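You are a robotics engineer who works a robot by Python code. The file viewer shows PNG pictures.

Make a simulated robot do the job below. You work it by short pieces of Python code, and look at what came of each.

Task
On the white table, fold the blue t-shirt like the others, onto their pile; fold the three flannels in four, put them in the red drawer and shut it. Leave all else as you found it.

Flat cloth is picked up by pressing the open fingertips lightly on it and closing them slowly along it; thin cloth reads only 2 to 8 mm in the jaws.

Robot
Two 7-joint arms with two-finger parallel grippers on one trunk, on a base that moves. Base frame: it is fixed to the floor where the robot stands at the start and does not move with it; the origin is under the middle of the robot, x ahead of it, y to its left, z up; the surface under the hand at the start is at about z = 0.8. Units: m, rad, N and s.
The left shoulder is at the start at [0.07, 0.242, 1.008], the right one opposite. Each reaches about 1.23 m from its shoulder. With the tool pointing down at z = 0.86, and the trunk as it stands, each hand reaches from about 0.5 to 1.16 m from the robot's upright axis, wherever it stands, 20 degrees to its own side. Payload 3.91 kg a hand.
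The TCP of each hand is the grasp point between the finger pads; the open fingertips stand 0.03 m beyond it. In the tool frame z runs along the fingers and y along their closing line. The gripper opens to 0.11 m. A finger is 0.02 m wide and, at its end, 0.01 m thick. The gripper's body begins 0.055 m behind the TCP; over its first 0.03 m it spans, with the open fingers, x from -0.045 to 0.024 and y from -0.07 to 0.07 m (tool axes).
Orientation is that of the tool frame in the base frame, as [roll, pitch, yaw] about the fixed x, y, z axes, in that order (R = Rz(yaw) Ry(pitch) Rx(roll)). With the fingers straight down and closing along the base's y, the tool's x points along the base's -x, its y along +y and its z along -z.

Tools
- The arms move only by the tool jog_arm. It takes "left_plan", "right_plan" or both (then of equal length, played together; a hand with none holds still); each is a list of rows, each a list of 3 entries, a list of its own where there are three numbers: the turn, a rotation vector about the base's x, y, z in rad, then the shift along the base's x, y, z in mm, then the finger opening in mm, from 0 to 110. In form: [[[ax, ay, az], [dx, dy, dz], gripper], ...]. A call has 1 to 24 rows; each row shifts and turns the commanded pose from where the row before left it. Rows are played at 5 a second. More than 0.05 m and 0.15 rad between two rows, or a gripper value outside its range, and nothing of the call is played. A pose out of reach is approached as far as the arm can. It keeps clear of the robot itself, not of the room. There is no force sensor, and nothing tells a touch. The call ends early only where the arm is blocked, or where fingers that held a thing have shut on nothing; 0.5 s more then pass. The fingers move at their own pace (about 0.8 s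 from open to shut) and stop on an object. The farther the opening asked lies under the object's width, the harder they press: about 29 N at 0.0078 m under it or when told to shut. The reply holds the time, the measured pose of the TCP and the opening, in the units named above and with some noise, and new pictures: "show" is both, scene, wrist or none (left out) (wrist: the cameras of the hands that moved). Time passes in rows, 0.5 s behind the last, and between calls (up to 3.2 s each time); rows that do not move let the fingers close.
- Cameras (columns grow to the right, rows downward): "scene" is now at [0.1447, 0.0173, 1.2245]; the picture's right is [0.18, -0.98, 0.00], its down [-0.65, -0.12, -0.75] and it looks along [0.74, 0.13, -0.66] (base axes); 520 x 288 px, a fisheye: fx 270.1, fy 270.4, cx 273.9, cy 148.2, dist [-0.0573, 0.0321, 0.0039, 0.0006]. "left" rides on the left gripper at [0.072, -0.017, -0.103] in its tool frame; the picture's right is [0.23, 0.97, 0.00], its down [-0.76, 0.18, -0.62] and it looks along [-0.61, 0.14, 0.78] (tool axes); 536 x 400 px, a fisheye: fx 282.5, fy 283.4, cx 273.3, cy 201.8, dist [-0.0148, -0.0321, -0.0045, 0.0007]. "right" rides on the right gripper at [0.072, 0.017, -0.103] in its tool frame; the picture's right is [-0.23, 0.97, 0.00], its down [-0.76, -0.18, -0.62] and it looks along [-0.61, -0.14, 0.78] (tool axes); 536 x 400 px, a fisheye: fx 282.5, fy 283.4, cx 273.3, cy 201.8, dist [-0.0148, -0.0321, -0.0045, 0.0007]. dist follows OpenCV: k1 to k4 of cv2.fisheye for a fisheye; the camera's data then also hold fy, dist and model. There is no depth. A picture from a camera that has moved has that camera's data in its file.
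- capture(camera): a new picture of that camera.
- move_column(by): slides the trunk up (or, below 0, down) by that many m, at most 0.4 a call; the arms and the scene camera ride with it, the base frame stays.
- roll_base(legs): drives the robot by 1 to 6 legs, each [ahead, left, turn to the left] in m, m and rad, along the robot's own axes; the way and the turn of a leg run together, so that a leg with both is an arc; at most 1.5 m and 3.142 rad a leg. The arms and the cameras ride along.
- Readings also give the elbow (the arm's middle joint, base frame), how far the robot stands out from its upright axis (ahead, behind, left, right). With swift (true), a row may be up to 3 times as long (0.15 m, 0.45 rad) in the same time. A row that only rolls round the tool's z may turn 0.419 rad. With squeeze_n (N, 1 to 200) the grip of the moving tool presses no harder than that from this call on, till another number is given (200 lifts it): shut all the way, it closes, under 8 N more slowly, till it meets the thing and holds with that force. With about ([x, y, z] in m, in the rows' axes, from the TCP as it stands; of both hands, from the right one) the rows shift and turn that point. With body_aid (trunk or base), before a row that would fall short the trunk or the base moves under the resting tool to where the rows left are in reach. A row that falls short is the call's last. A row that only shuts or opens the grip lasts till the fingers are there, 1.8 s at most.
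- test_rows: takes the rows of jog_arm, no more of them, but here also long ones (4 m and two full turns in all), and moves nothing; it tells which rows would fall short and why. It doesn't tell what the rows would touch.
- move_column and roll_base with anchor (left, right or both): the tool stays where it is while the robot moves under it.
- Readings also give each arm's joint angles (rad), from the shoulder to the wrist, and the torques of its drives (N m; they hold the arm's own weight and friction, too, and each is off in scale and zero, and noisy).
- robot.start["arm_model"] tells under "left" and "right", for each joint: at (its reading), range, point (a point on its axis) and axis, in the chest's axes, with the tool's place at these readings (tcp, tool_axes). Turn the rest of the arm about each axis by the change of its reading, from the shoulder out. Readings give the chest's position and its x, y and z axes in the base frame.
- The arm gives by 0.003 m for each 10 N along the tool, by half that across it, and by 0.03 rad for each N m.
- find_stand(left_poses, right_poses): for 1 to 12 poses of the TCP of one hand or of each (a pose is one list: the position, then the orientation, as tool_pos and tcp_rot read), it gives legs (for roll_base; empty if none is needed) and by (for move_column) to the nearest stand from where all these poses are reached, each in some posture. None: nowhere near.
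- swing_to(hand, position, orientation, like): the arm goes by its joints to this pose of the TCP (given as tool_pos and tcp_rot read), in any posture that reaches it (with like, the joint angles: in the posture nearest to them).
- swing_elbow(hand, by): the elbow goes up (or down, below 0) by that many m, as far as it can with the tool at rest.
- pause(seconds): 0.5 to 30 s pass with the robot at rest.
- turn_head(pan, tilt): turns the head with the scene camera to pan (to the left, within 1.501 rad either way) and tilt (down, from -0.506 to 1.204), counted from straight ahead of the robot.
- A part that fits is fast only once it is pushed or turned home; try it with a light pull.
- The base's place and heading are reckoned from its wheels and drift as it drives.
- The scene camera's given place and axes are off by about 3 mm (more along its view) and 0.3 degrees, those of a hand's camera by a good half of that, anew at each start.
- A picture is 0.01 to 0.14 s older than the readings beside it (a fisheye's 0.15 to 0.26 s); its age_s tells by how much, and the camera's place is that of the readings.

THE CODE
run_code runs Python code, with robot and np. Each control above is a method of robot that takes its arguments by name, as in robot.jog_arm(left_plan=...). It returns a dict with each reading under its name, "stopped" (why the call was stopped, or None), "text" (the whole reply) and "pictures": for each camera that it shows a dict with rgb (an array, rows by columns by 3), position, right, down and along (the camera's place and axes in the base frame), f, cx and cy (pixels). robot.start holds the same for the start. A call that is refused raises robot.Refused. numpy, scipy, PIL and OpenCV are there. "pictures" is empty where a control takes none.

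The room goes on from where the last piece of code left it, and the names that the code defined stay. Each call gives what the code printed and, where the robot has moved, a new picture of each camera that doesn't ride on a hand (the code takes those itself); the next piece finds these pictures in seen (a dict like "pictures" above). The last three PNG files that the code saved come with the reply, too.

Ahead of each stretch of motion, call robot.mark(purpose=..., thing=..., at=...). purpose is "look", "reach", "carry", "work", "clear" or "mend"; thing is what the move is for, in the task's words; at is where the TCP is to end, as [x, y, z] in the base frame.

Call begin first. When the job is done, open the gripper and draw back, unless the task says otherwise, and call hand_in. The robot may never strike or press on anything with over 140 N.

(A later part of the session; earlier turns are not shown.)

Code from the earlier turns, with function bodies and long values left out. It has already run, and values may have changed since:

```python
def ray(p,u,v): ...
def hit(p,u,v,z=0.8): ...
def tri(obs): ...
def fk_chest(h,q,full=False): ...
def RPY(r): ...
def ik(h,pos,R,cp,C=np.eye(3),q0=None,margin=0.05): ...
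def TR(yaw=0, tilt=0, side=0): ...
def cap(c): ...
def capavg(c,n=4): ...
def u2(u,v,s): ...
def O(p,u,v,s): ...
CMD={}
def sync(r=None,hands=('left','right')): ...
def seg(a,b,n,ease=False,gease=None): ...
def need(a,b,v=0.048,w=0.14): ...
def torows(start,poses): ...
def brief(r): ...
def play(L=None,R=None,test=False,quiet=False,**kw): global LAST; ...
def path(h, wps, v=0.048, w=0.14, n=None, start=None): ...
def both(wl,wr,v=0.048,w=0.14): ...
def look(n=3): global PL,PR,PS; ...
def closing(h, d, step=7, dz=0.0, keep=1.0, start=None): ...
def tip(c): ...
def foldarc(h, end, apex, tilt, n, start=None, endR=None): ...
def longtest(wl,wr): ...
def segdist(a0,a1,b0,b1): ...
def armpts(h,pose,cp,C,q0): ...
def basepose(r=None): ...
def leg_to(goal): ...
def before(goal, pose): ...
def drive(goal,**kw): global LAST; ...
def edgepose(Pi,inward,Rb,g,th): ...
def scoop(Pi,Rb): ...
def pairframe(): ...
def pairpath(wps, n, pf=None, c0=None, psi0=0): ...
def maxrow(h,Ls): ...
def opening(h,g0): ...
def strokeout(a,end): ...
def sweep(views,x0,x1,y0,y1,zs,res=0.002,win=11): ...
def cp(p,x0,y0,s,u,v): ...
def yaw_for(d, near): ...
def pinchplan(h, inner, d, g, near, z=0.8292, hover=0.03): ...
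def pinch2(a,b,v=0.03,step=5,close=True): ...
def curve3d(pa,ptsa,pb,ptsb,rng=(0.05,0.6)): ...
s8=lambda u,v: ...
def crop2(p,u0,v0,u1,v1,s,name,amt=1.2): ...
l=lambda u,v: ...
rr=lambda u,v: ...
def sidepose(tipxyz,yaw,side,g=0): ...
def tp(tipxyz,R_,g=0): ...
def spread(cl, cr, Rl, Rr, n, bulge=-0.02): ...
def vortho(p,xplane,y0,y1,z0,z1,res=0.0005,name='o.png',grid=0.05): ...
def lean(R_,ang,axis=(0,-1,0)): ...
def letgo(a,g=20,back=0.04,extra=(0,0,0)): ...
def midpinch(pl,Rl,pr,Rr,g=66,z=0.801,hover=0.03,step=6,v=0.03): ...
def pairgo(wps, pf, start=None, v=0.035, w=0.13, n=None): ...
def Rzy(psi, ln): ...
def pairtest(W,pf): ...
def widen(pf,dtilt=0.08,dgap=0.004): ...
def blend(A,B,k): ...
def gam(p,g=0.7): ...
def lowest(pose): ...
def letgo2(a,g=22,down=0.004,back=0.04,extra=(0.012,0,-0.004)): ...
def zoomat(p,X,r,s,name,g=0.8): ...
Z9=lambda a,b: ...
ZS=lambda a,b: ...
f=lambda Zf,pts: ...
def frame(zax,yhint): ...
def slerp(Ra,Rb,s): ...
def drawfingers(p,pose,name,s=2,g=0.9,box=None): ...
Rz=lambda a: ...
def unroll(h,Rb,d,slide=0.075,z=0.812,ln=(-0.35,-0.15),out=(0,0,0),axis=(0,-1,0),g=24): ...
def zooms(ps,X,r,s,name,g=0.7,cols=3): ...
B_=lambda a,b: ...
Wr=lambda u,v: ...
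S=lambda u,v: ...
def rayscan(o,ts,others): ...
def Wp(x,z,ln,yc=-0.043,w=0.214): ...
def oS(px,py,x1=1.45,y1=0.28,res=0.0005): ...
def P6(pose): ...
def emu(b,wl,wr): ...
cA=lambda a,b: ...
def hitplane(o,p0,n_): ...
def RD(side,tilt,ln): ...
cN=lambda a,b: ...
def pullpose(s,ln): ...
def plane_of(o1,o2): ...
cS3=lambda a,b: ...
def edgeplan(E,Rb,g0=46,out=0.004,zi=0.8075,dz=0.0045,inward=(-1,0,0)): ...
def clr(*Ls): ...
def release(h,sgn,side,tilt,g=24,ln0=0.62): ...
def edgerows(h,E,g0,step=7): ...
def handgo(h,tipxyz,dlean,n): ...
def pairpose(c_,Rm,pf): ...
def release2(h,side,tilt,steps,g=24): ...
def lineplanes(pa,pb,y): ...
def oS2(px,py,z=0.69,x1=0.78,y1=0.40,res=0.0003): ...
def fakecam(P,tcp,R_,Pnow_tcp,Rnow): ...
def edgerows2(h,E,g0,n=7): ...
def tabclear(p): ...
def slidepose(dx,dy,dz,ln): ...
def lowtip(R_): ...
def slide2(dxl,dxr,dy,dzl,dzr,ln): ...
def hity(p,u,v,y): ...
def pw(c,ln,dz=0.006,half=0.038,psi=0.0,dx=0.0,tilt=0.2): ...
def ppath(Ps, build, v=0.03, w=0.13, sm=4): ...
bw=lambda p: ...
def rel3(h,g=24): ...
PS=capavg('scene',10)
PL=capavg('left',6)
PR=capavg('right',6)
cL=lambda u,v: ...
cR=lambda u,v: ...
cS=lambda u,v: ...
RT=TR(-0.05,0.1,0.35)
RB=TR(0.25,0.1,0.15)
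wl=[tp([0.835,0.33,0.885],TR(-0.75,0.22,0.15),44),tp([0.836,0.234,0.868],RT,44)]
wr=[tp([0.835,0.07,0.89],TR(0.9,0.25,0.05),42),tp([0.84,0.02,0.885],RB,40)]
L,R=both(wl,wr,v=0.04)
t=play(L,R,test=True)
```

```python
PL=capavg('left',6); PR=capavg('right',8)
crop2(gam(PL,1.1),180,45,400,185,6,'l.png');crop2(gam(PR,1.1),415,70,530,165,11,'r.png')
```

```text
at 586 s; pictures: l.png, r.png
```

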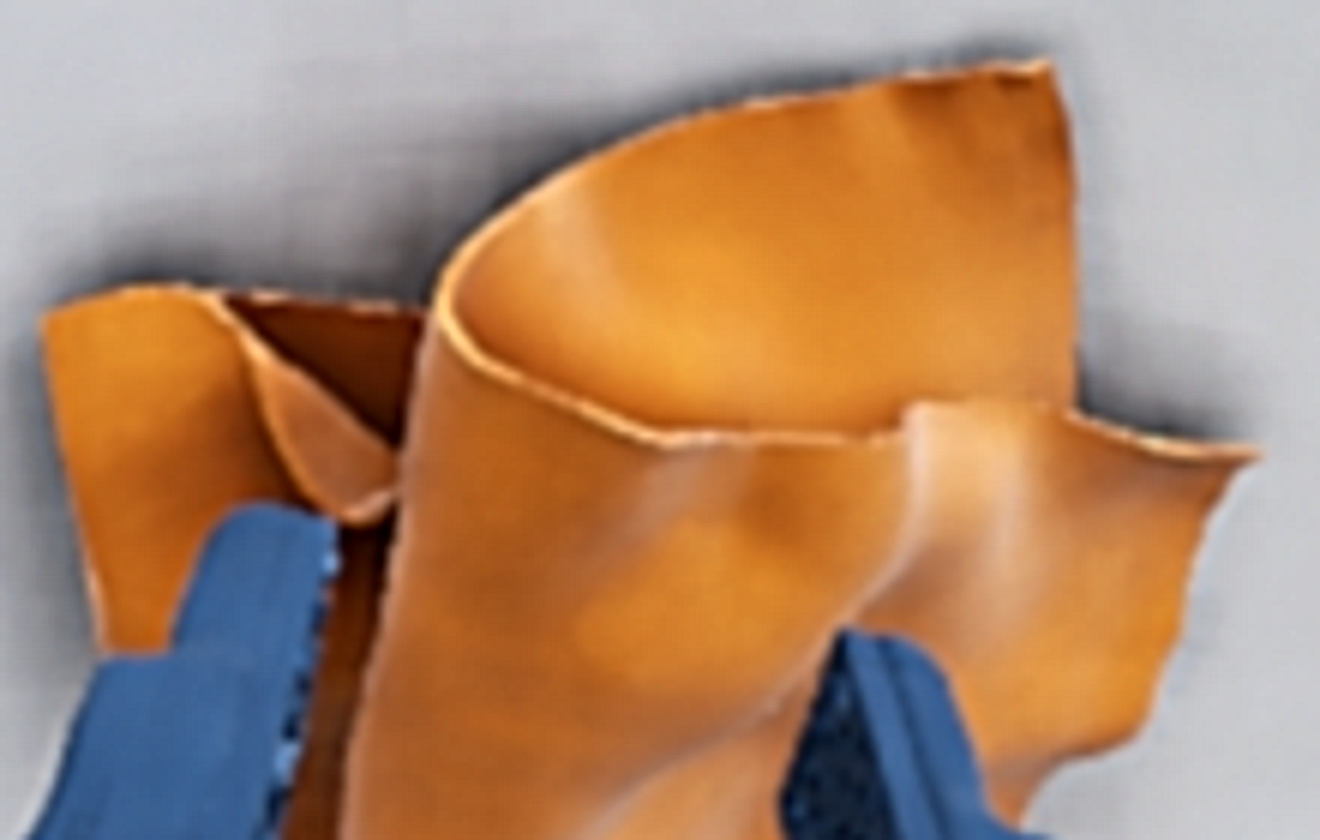

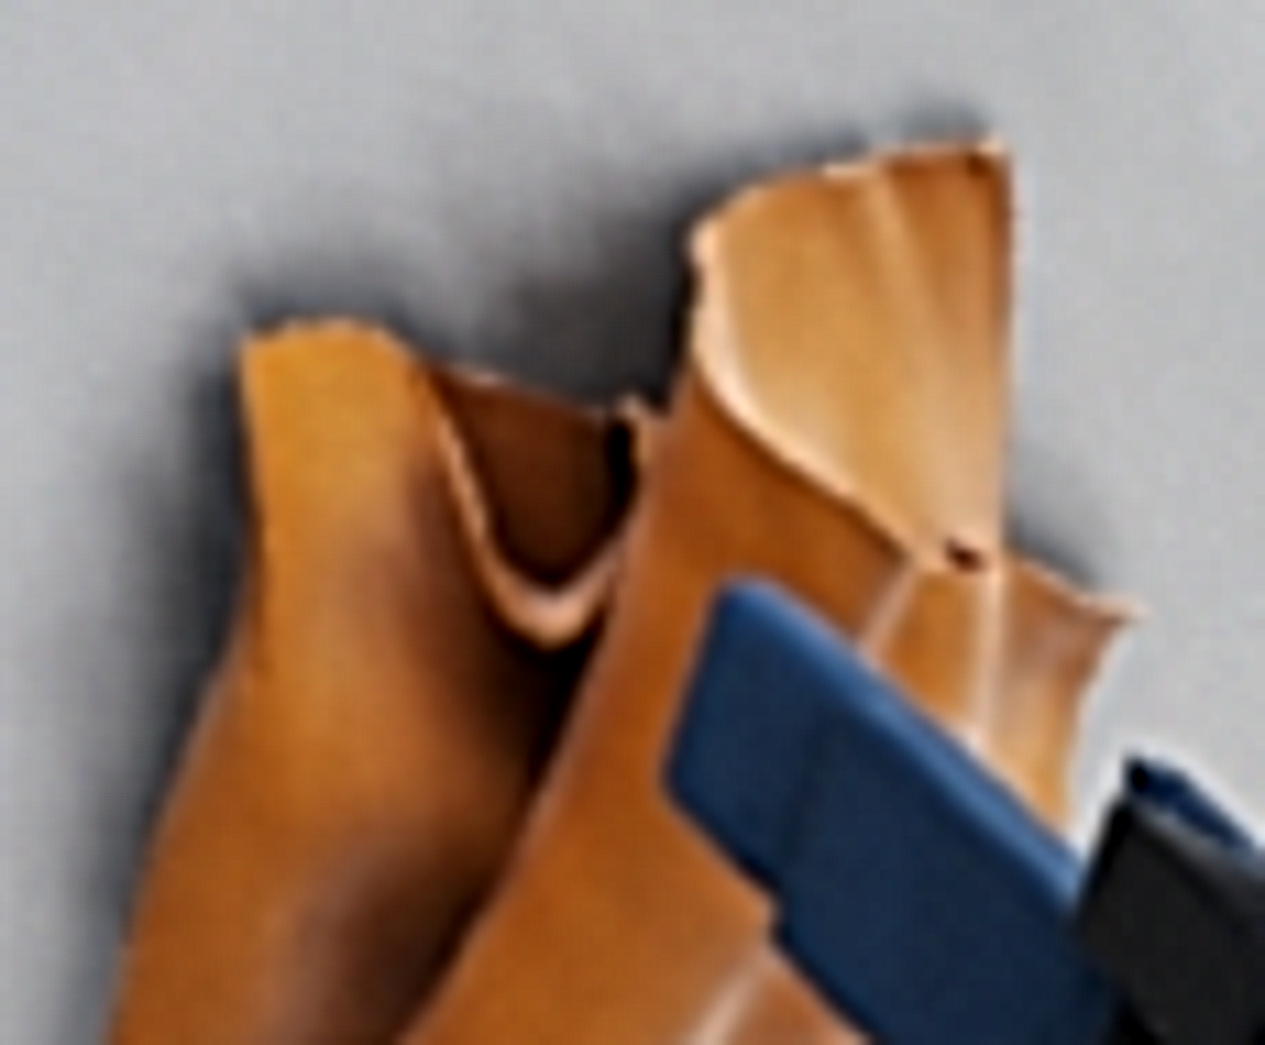

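```python
cL=lambda u,v:cp(PL,180,45,6,u,v); cR=lambda u,v:cp(PR,415,70,11,u,v)
print('T2',tri([cL(1050,62),cR(1005,142)]))
print('T1',tri([cL(1262,453),cR(1140,608)]))
print('kink',tri([cL(655,440),cR(915,560)]))
print('B',tri([cL(42,318),cR(243,345)]))
print('pleat',tri([cL(355,520),cR(550,630)]))
ea=[(1050,62),(900,80),(750,105),(620,150),(520,205),(455,262),(440,305),(470,355),(560,400),(655,440)]
eb=[(1005,142),(880,158),(770,185),(705,225),(697,290),(703,365),(745,425),(830,490),(915,560)]
X=curve3d(PL,[cL(*p)[1:] for p in ea],PR,[cR(*p)[1:] for p in eb])
print(np.cumsum(np.linalg.norm(np.diff(X,axis=0),axis=1)).round(3))
for uv,z_ in [((780,437),0.828),((900,437),0.818),((915,405),0.822),((1065,408),0.815),((1170,445),0.81)]: print(hit(*cL(*uv),z=z_).round(3))
```

```text
T2 (array([0.78701721, 0.30371405, 0.80995992]), [array([ 0. , -0.6]), array([0. , 0.4])])
T1 (array([0.83659304, 0.3625257 , 0.81563055]), [array([-0. , -0.1]), array([0. , 0.1])])
kink (array([0.82298721, 0.24406665, 0.85112944]), [array([0.1, 0.5]), array([-0.1, -0.3])])
B (array([0.83185596, 0.19016314, 0.80747985]), [array([-0. , -0.4]), array([0. , 0.3])])
pleat (array([0.84828928, 0.22429629, 0.82552625]), [array([-0. , -0.1]), array([0. , 0.1])])
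[0.789 0.309 0.803] 0.05
[0.796 0.29  0.801] 0.05
[0.802 0.269 0.804] 0.05
[0.809 0.253 0.807] 0.09
[0.812 0.238 0.82 ] 0.09
[0.815 0.229 0.829] 0.08
[0.817 0.226 0.835] 0.11
[0.819 0.227 0.842] 0.05
[0.821 0.235 0.847] 0.1
[0.823 0.244 0.85 ] 0.07
[0.021 0.043 0.06  0.081 0.094 0.101 0.108 0.118 0.128]
[0.835 0.272 0.828]
[0.839 0.296 0.818]
[0.832 0.293 0.822]
[0.834 0.323 0.815]
[0.84  0.349 0.81 ]
at 586 s; pictures: none, as the robot has not moved
```

```python
RT2=TR(-0.05,0.05,0.05)
g=50
L=seg(CMD['left'],tp([0.838,0.244,0.845],RT2,g),3)+[tp([0.839,0.246,0.8305],RT2,g)]
for gg in (42,33,24,15): L.append(tp([0.839,0.246,0.8305-0.0001*(gg%2)],RT2,gg))
L.append(tp([0.839,0.246,0.8305],RT2,0))
print(maxrow('left',L))
t=play(L,None,test=True)
if 'every row' in t['text']:
    robot.mark(purpose="mend",thing="orange flannel: upper closed corner",at=[0.838,0.245,0.86])
    r=play(L,None); look(3)
```

```text
(np.float64(14.7), np.float64(0.101))
every row is in reach
left [0.8377, 0.244, 0.8603] err mm [ 0.3 -0.6 -0.1] rad [0.001 0.001 0.001] grip 0.0084 q [1.293, 0.452, -1.67, 1.644, 1.225, -1.398, 1.229] tau [46.64, 3.53, 18.52, 5.14, 0.54, -0.23, 0.17] elb [0.635, 0.691, 1.166]
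right [0.8384, 0.013, 0.9138] err mm [ 0.2 -1.9 -0.7] rad [-0.001 -0.001  0.001] grip 0.0392 q [1.063, 0.843, -1.267, 1.782, 1.286, -1.382, 0.595] tau [47.48, 10.93, 16.83, 8.52, 0.28, -0.01, -0.02] elb [0.464, -0.372, 1.13]
t 589.8 stopped None chest [0.0831, 0.2598, 1.3071]
at 590 s; pictures: scene, l.png, r.png, s.png
```

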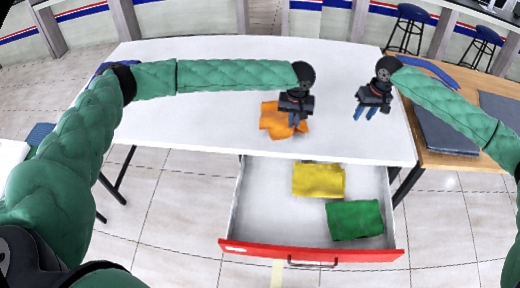

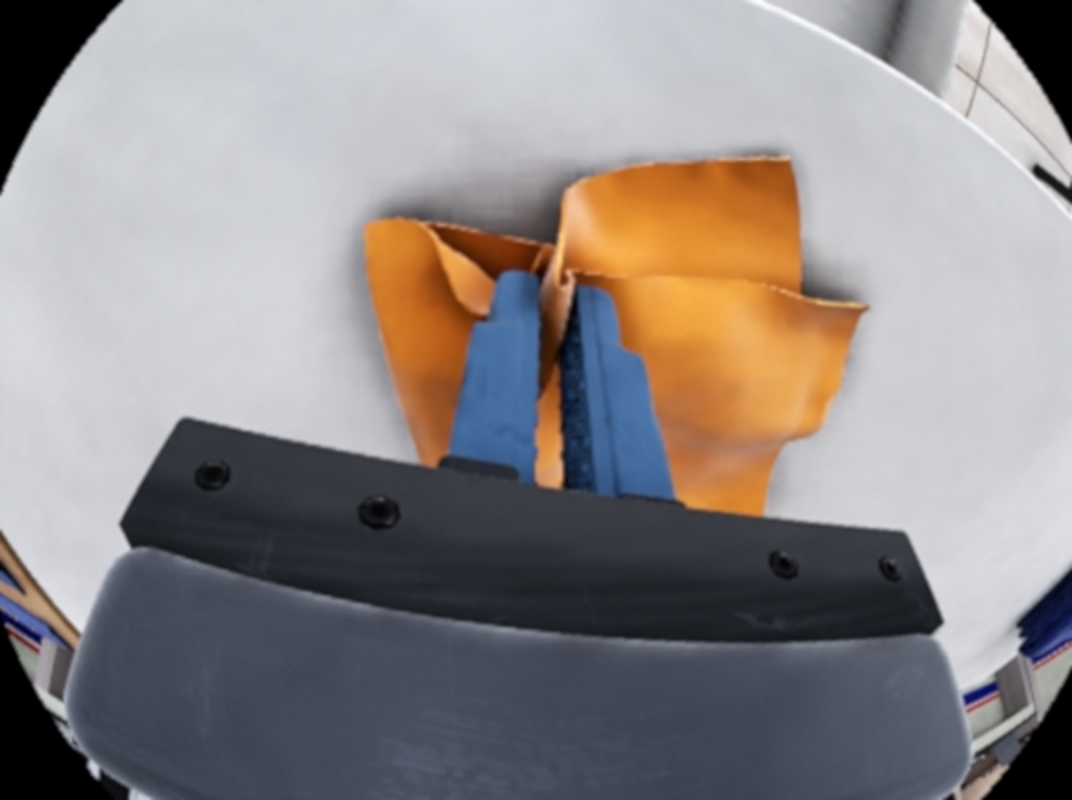

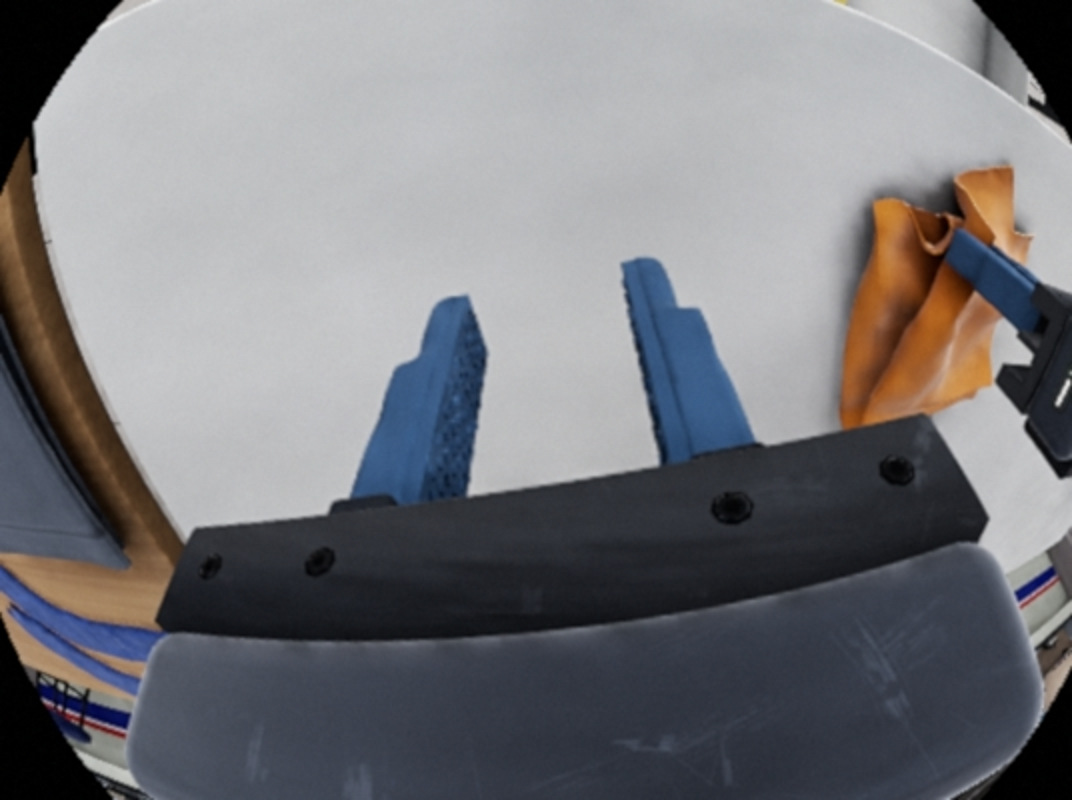

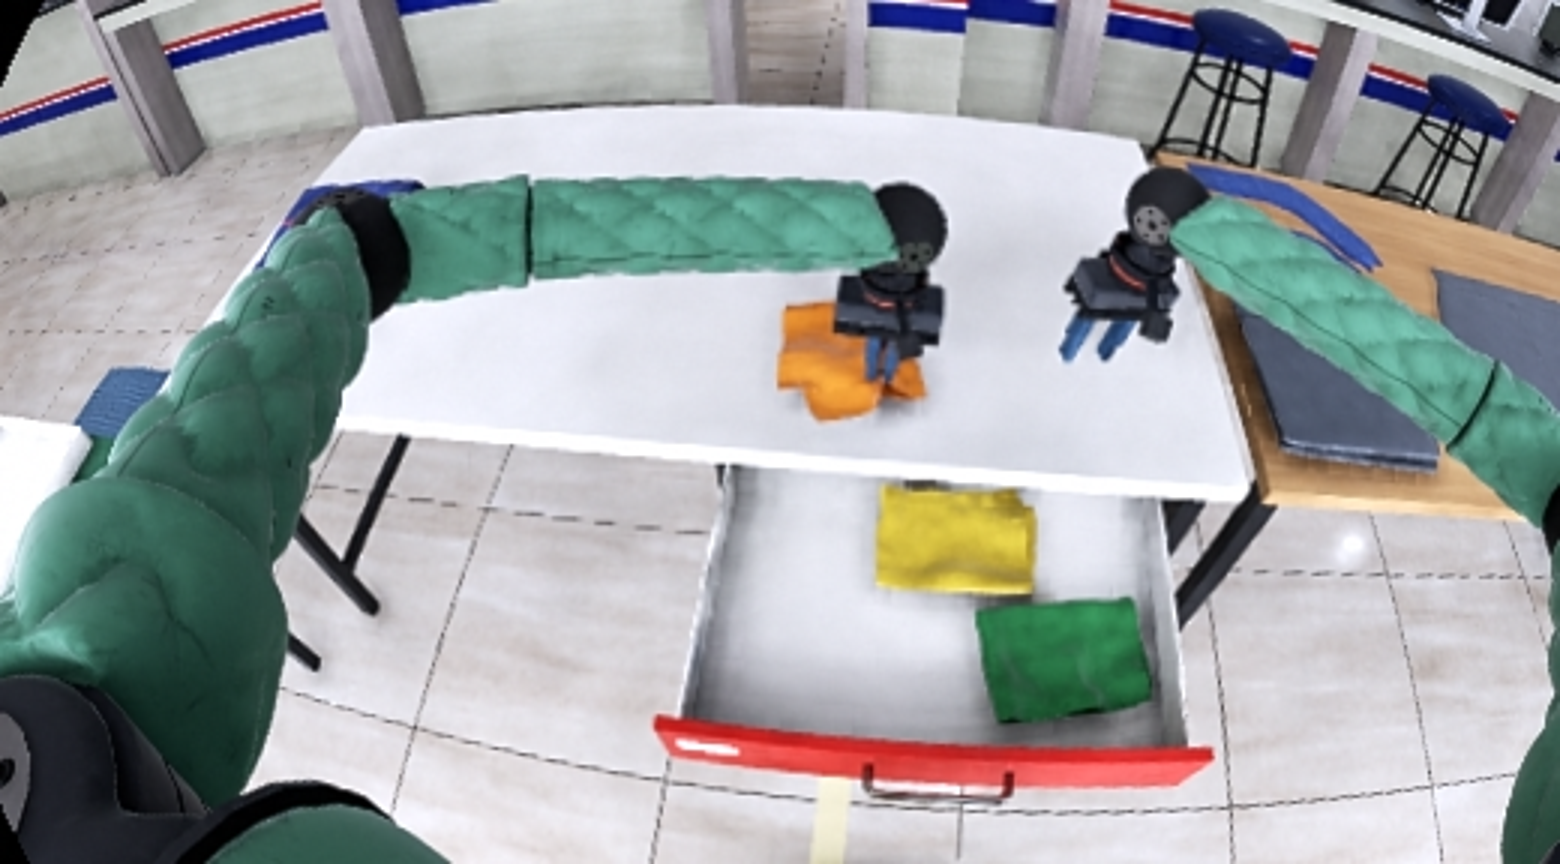

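```python
wl=[tp([0.848,0.262,0.885],TR(-0.15,0.08,0.0),0),tp([0.895,0.345,0.905],TR(-0.6,0.2,-0.15),0)]
RB=TR(0.25,0.1,0.2)
wr=[tp([0.842,0.07,0.885],RB,44),tp([0.845,0.18,0.868],RB,46)]
L,R=both(wl,wr,v=0.026)
print(len(L),maxrow('left',L),maxrow('right',R),[round(float(tip(l)[1]-tip(r_)[1]),3) for l,r_ in zip(L,R)])
t=play(L,R,test=True)
if 'every row' in t['text']:
    robot.mark(purpose="mend",thing="orange flannel: lower closed corner",at=[0.85,0.2,0.833])
    r=play(L,R); look(5)
```

```text
8 (np.float64(22.4), np.float64(0.11)) (np.float64(22.1), np.float64(0.02)) [0.213, 0.199, 0.185, 0.179, 0.175, 0.171, 0.168, 0.165]
every row is in reach
left [0.8922, 0.3521, 0.9337] err mm [-0.5  0.1 -0.4] rad [ 0.001 -0.005  0.002] grip 0.0028 q [1.33, 0.688, -1.574, 1.688, 1.405, -1.187, 0.417] tau [44.29, 5.42, 19.61, 4.12, 0.6, 0.03, 0.12] elb [0.585, 0.805, 1.201]
right [0.8441, 0.1737, 0.8972] err mm [ 0.5  0.2 -0.1] rad [-0.001 -0.001 -0.001] grip 0.0452 q [1.063, 0.611, -1.295, 1.726, 1.225, -1.388, 0.756] tau [51.66, 5.56, 17.17, 7.85, 0.2, -0.07, -0.29] elb [0.533, -0.275, 1.09]
t 592.4 stopped None chest [0.0835, 0.2628, 1.3059]
at 593 s; pictures: scene, l.png, r.png, s.png
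```

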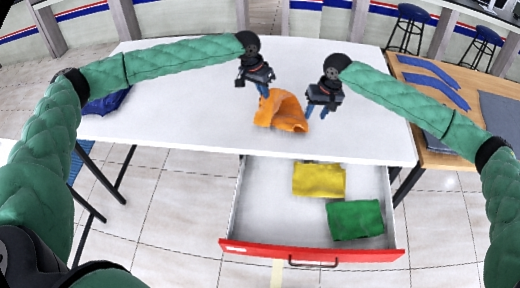

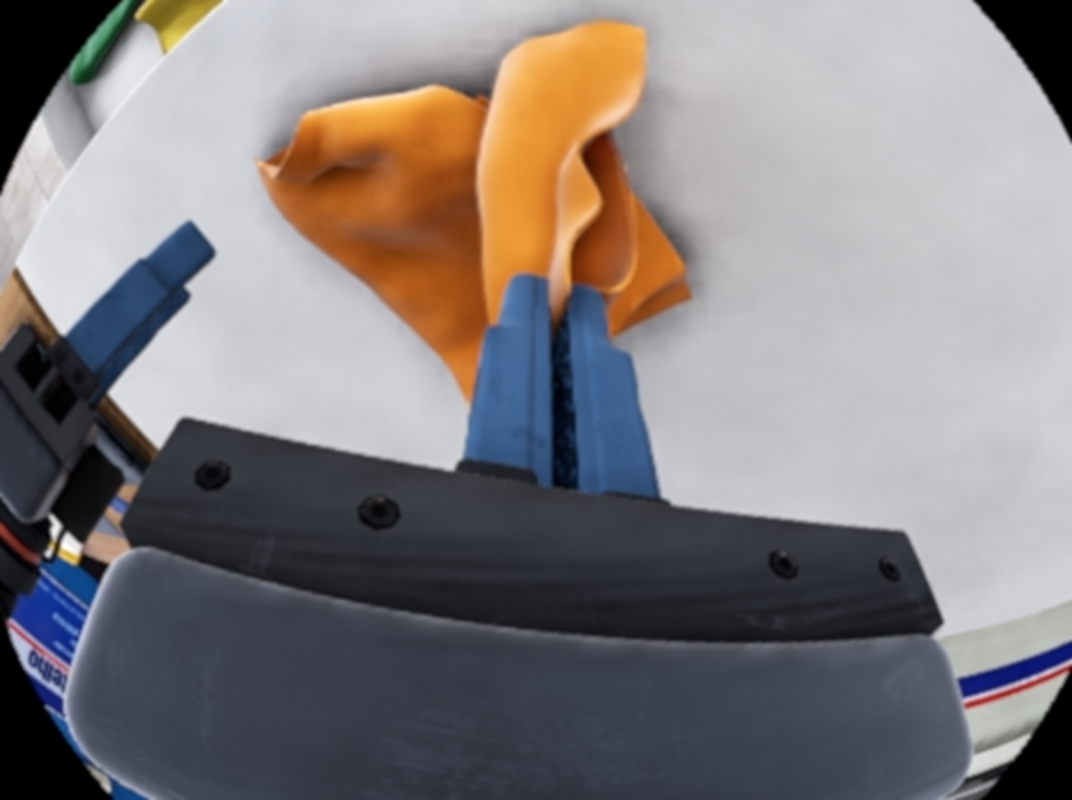

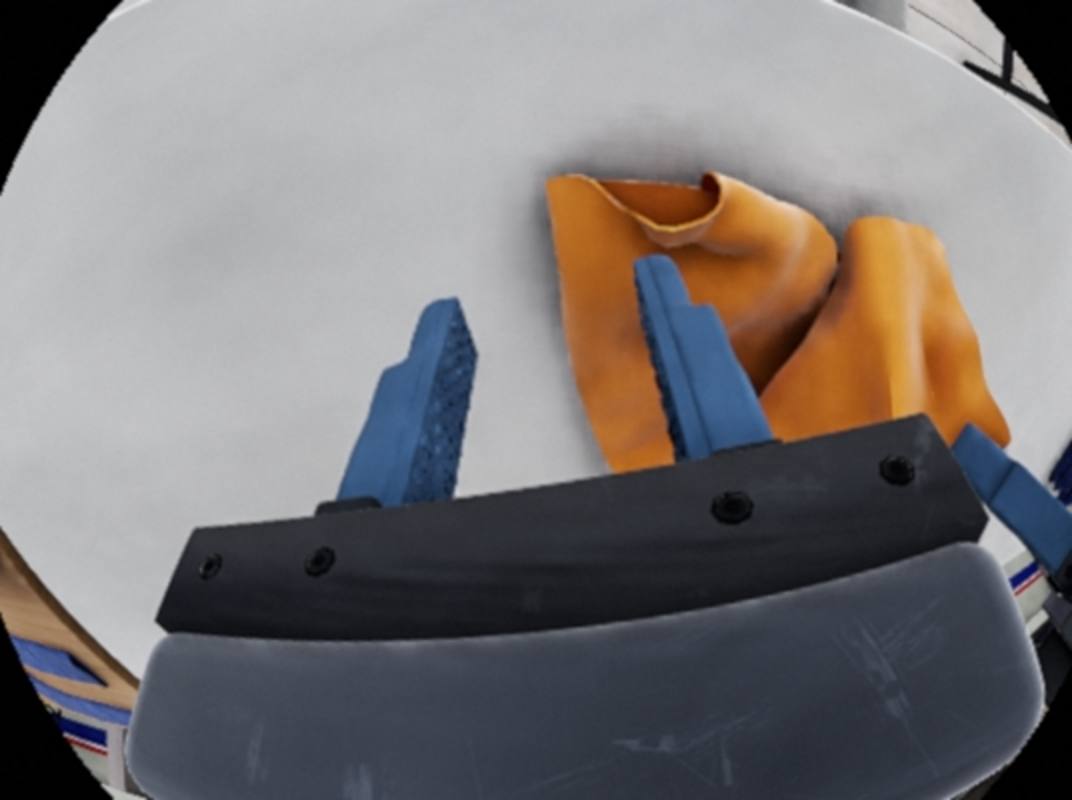

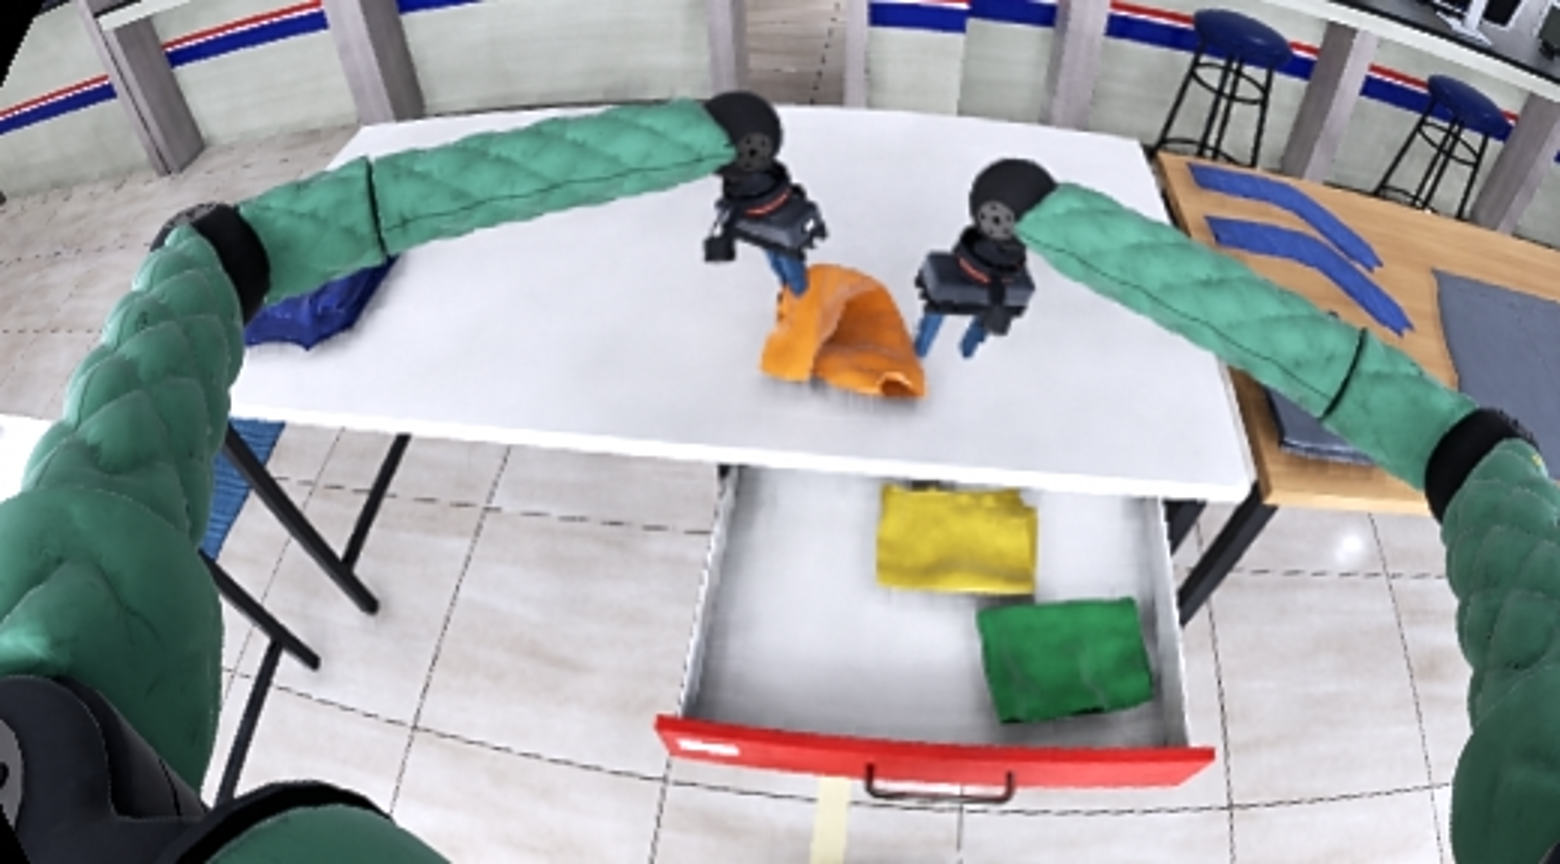

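```python
PL=capavg('left',6); PR=capavg('right',6); PS=capavg('scene',8)
crop2(gam(PL,1.1),120,0,360,200,5,'l.png');crop2(gam(PR,1.0),260,70,460,200,6,'r.png');crop2(gam(PS,1.3),248,82,318,140,15,'s.png')
```

```text
at 593 s; pictures: l.png, r.png, s.png
```

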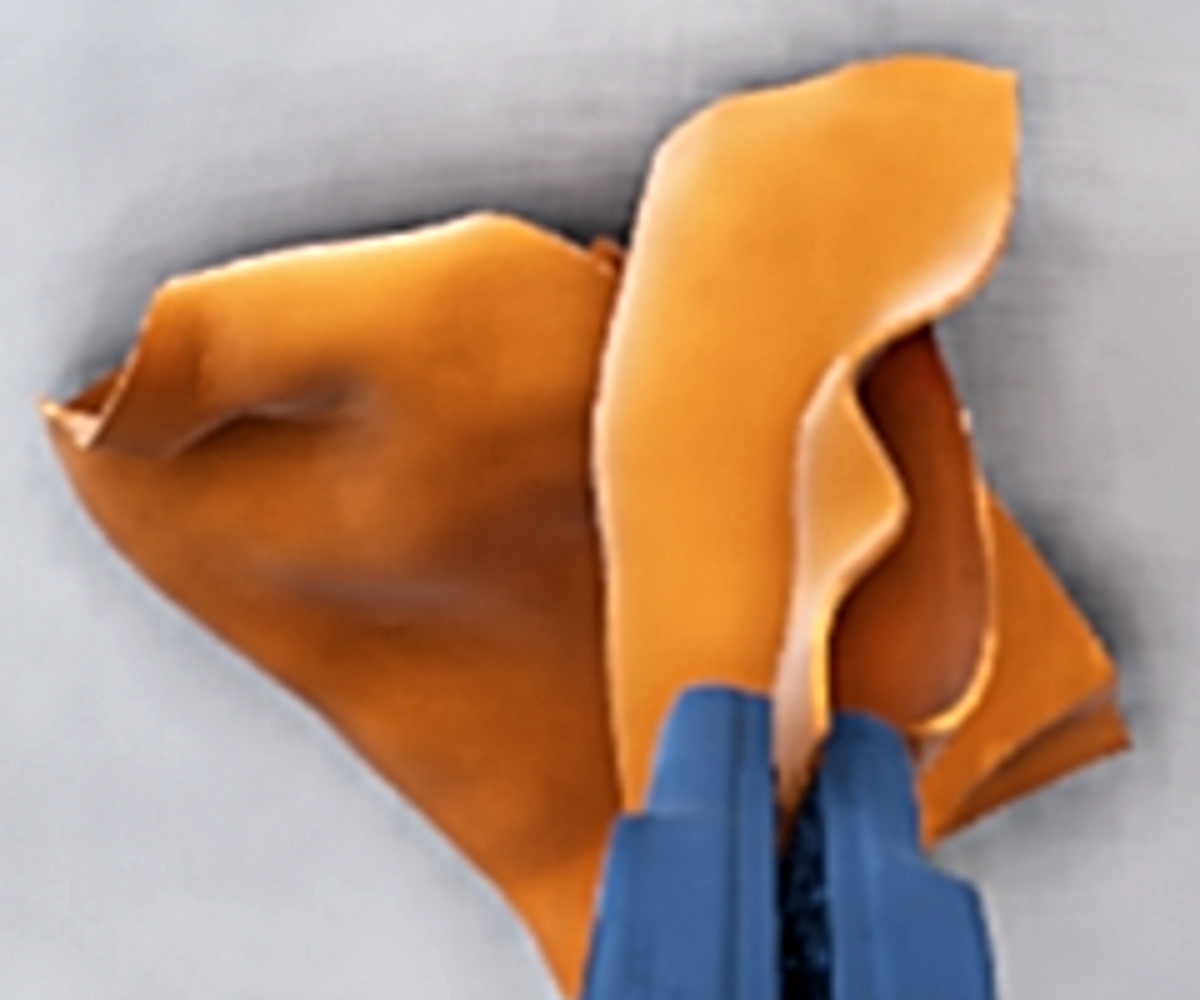

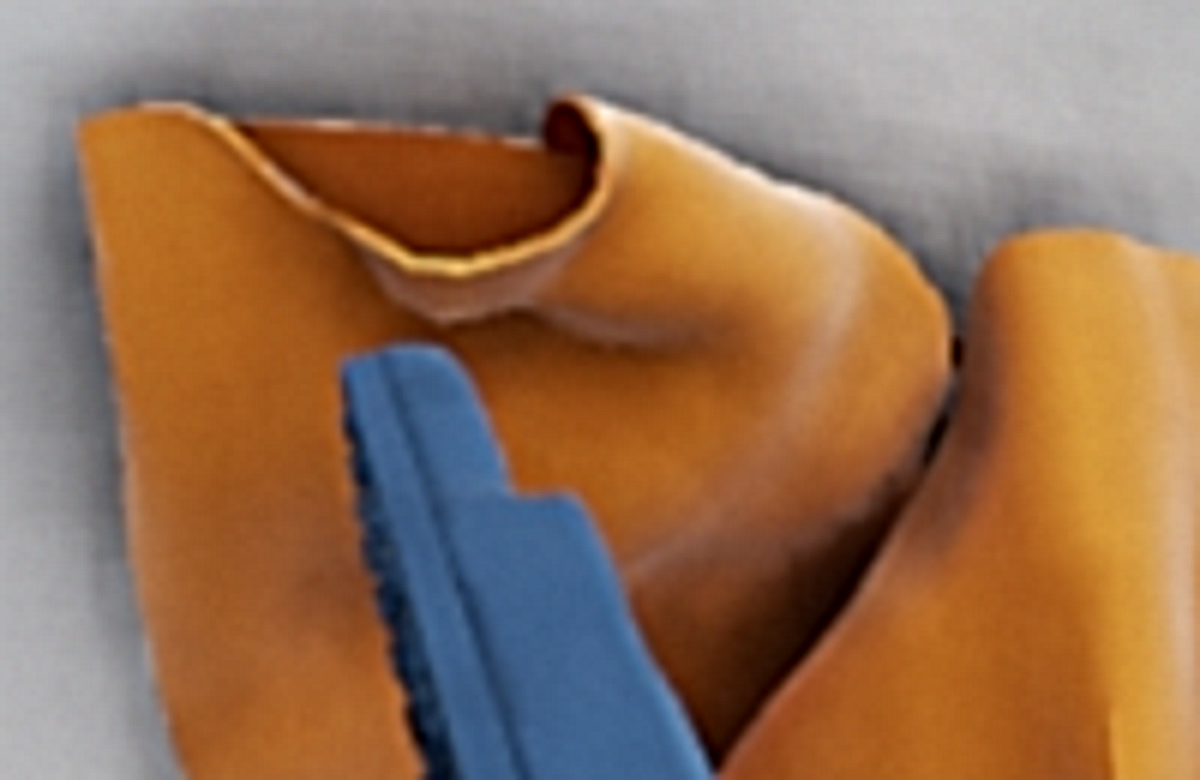

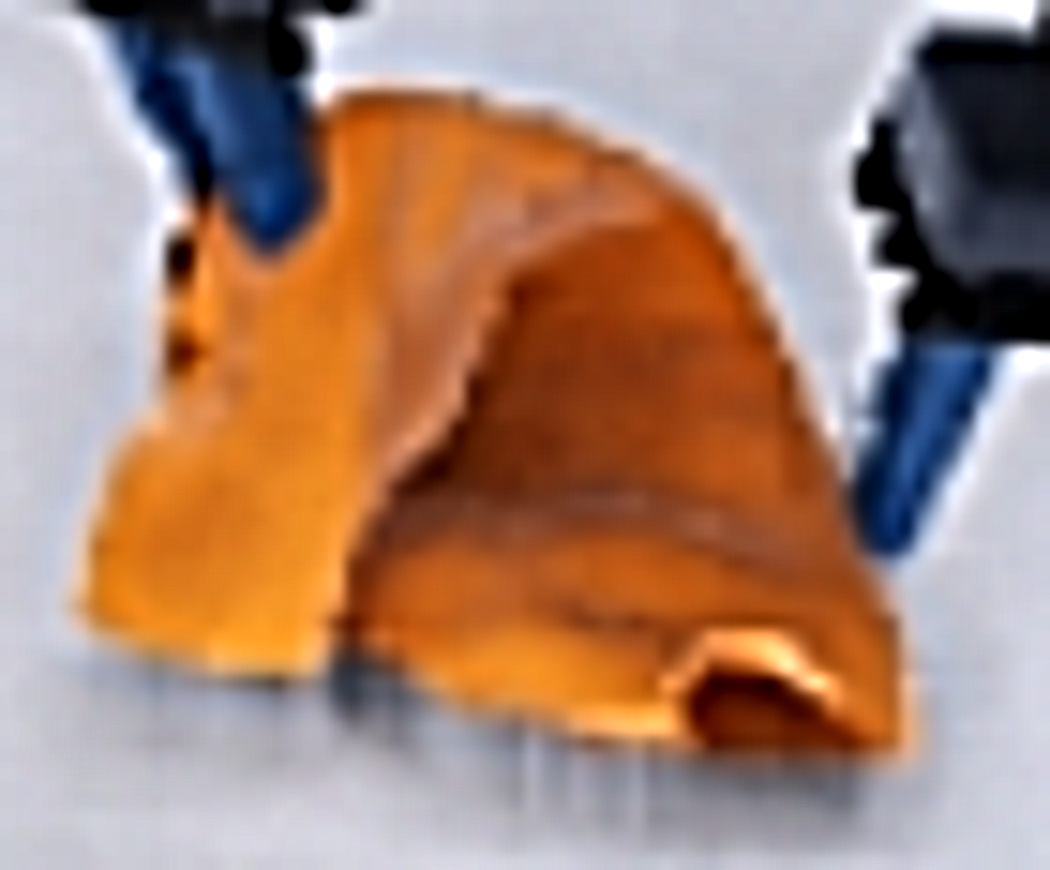

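```python
cR=lambda u,v:cp(PR,260,70,6,u,v); cL=lambda u,v:cp(PL,120,0,5,u,v)
print(tri([cR(78,122),cL(38,402)]))
e=[hit(*cR(u,v),z=0.807) for u,v in [(78,122),(100,280),(122,440),(150,640)]]; print(np.round(e,4))
d=e[2]-e[0]; yb=np.arctan2(d[1],d[0]); print(yb)
Eb=e[0]+d/np.linalg.norm(d)*0.019
gB=35
EB=edgeplan(Eb[:2],TR(yb,0.08),g0=gB,out=0.005,zi=0.8045,dz=0.003,inward=(-np.sin(yb),np.cos(yb),0))
R=seg(CMD['right'],EB(gB,0.02),3)+[EB(gB,0.005),EB(gB)]+[EB(g) for g in np.linspace(gB,12,6)[1:]]
p=EB(12); R.append([p[0],p[1],0])
print(Eb,maxrow('right',R),[lowest(x)[1] for x in R[3:]])
drawfingers(PR,EB(gB),'r.png')
t=play(None,R,test=True)
```

```text
(array([0.82828652, 0.19160377, 0.8070686 ]), [array([ 0.3, -1.7]), array([0.2, 1.2])])
[[0.8296 0.1914 0.807 ]
 [0.8505 0.1949 0.807 ]
 [0.8735 0.1987 0.807 ]
 [0.9063 0.2044 0.807 ]]
0.1650545076844547
[0.8483529  0.19453603 0.807     ] (np.float64(18.0), np.float64(0.051)) [np.float64(0.8048), np.float64(0.7998), np.float64(0.7997), np.float64(0.7995), np.float64(0.7993), np.float64(0.7989), np.float64(0.7985), np.float64(0.7999)]
every row is in reach
at 593 s; pictures: scene, r.png
```

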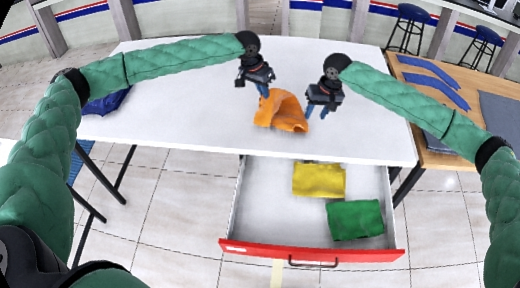

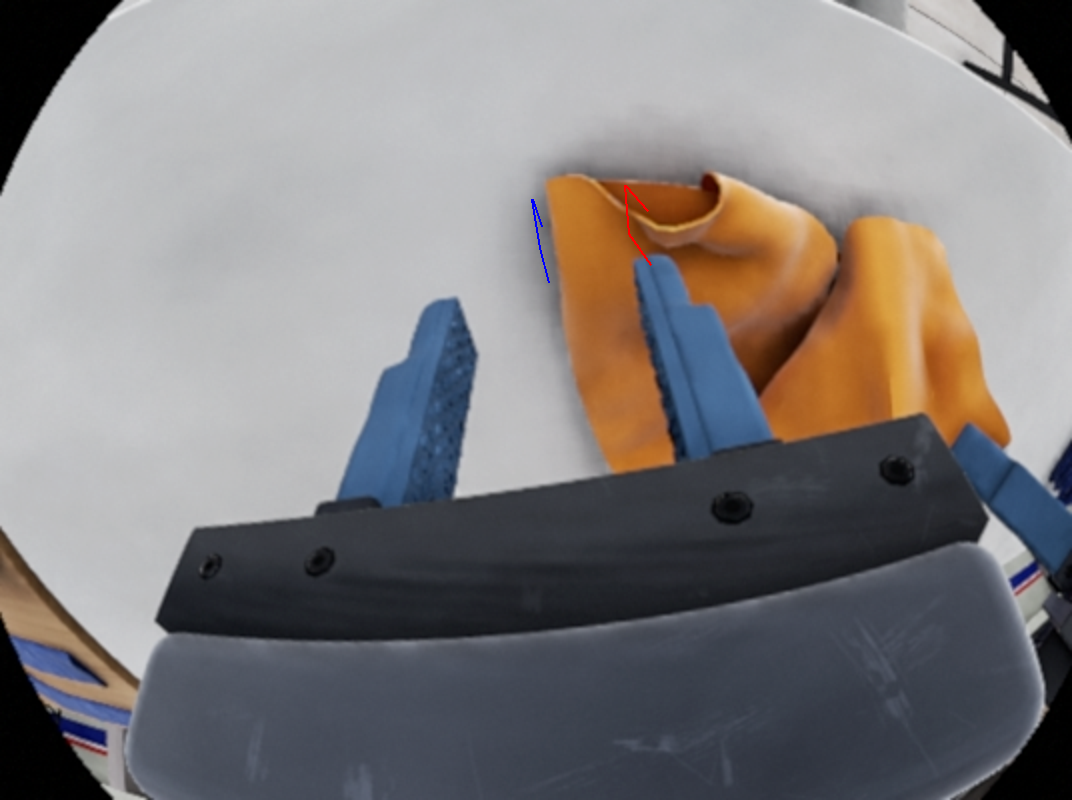

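```python
Eb=e[0]+d/np.linalg.norm(d)*0.021; inB=np.array([-np.sin(yb),np.cos(yb),0])
gB=31
EB=edgeplan(Eb[:2],TR(yb,0.08),g0=gB,out=0.005,zi=0.8042,dz=0.0028,inward=inB)
def narrow(up,g):
    p=EB(gB,up); return [p[0]-inB*(gB-g)/2000,p[1],g]
R=seg(CMD['right'],narrow(0.028,20),3)+[narrow(0.012,20),narrow(0.006,25),narrow(0.003,gB),EB(gB)]+[EB(g) for g in np.linspace(gB,12,5)[1:]]
p=EB(12); R.append([p[0],p[1],0])
print(maxrow('right',R),[lowest(x)[1] for x in R[3:]])
t=play(None,R,test=True)
if 'every row' in t['text']:
    robot.mark(purpose="mend",thing="orange flannel: lower closed corner",at=[0.845,0.207,0.832])
    r=play(None,R); look(4)
```

```text
(np.float64(16.0), np.float64(0.05)) [np.float64(0.8122), np.float64(0.806), np.float64(0.8027), np.float64(0.7997), np.float64(0.7995), np.float64(0.7993), np.float64(0.7989), np.float64(0.7986), np.float64(0.7999)]
every row is in reach
left [0.8926, 0.3515, 0.9338] err mm [-0.1 -0.5 -0.3] rad [ 0.001 -0.005  0.002] grip 0.0028 q [1.328, 0.686, -1.574, 1.686, 1.405, -1.185, 0.417] tau [45.07, 5.42, 19.82, 3.95, 0.72, 0.05, 0.0] elb [0.585, 0.804, 1.2009]
right [0.8462, 0.2075, 0.8322] err mm [ 0.4 -0.   0.2] rad [-0.001 -0.001 -0.001] grip 0.0028 q [1.002, 0.539, -1.319, 1.641, 1.161, -1.325, 0.848] tau [49.42, 6.24, 14.56, 7.74, 0.12, -0.1, -0.19] elb [0.536, -0.241, 1.056]
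t 600.5 stopped None chest [0.0831, 0.263, 1.3066]
at 601 s; pictures: scene, l.png, r.png, s.png
```

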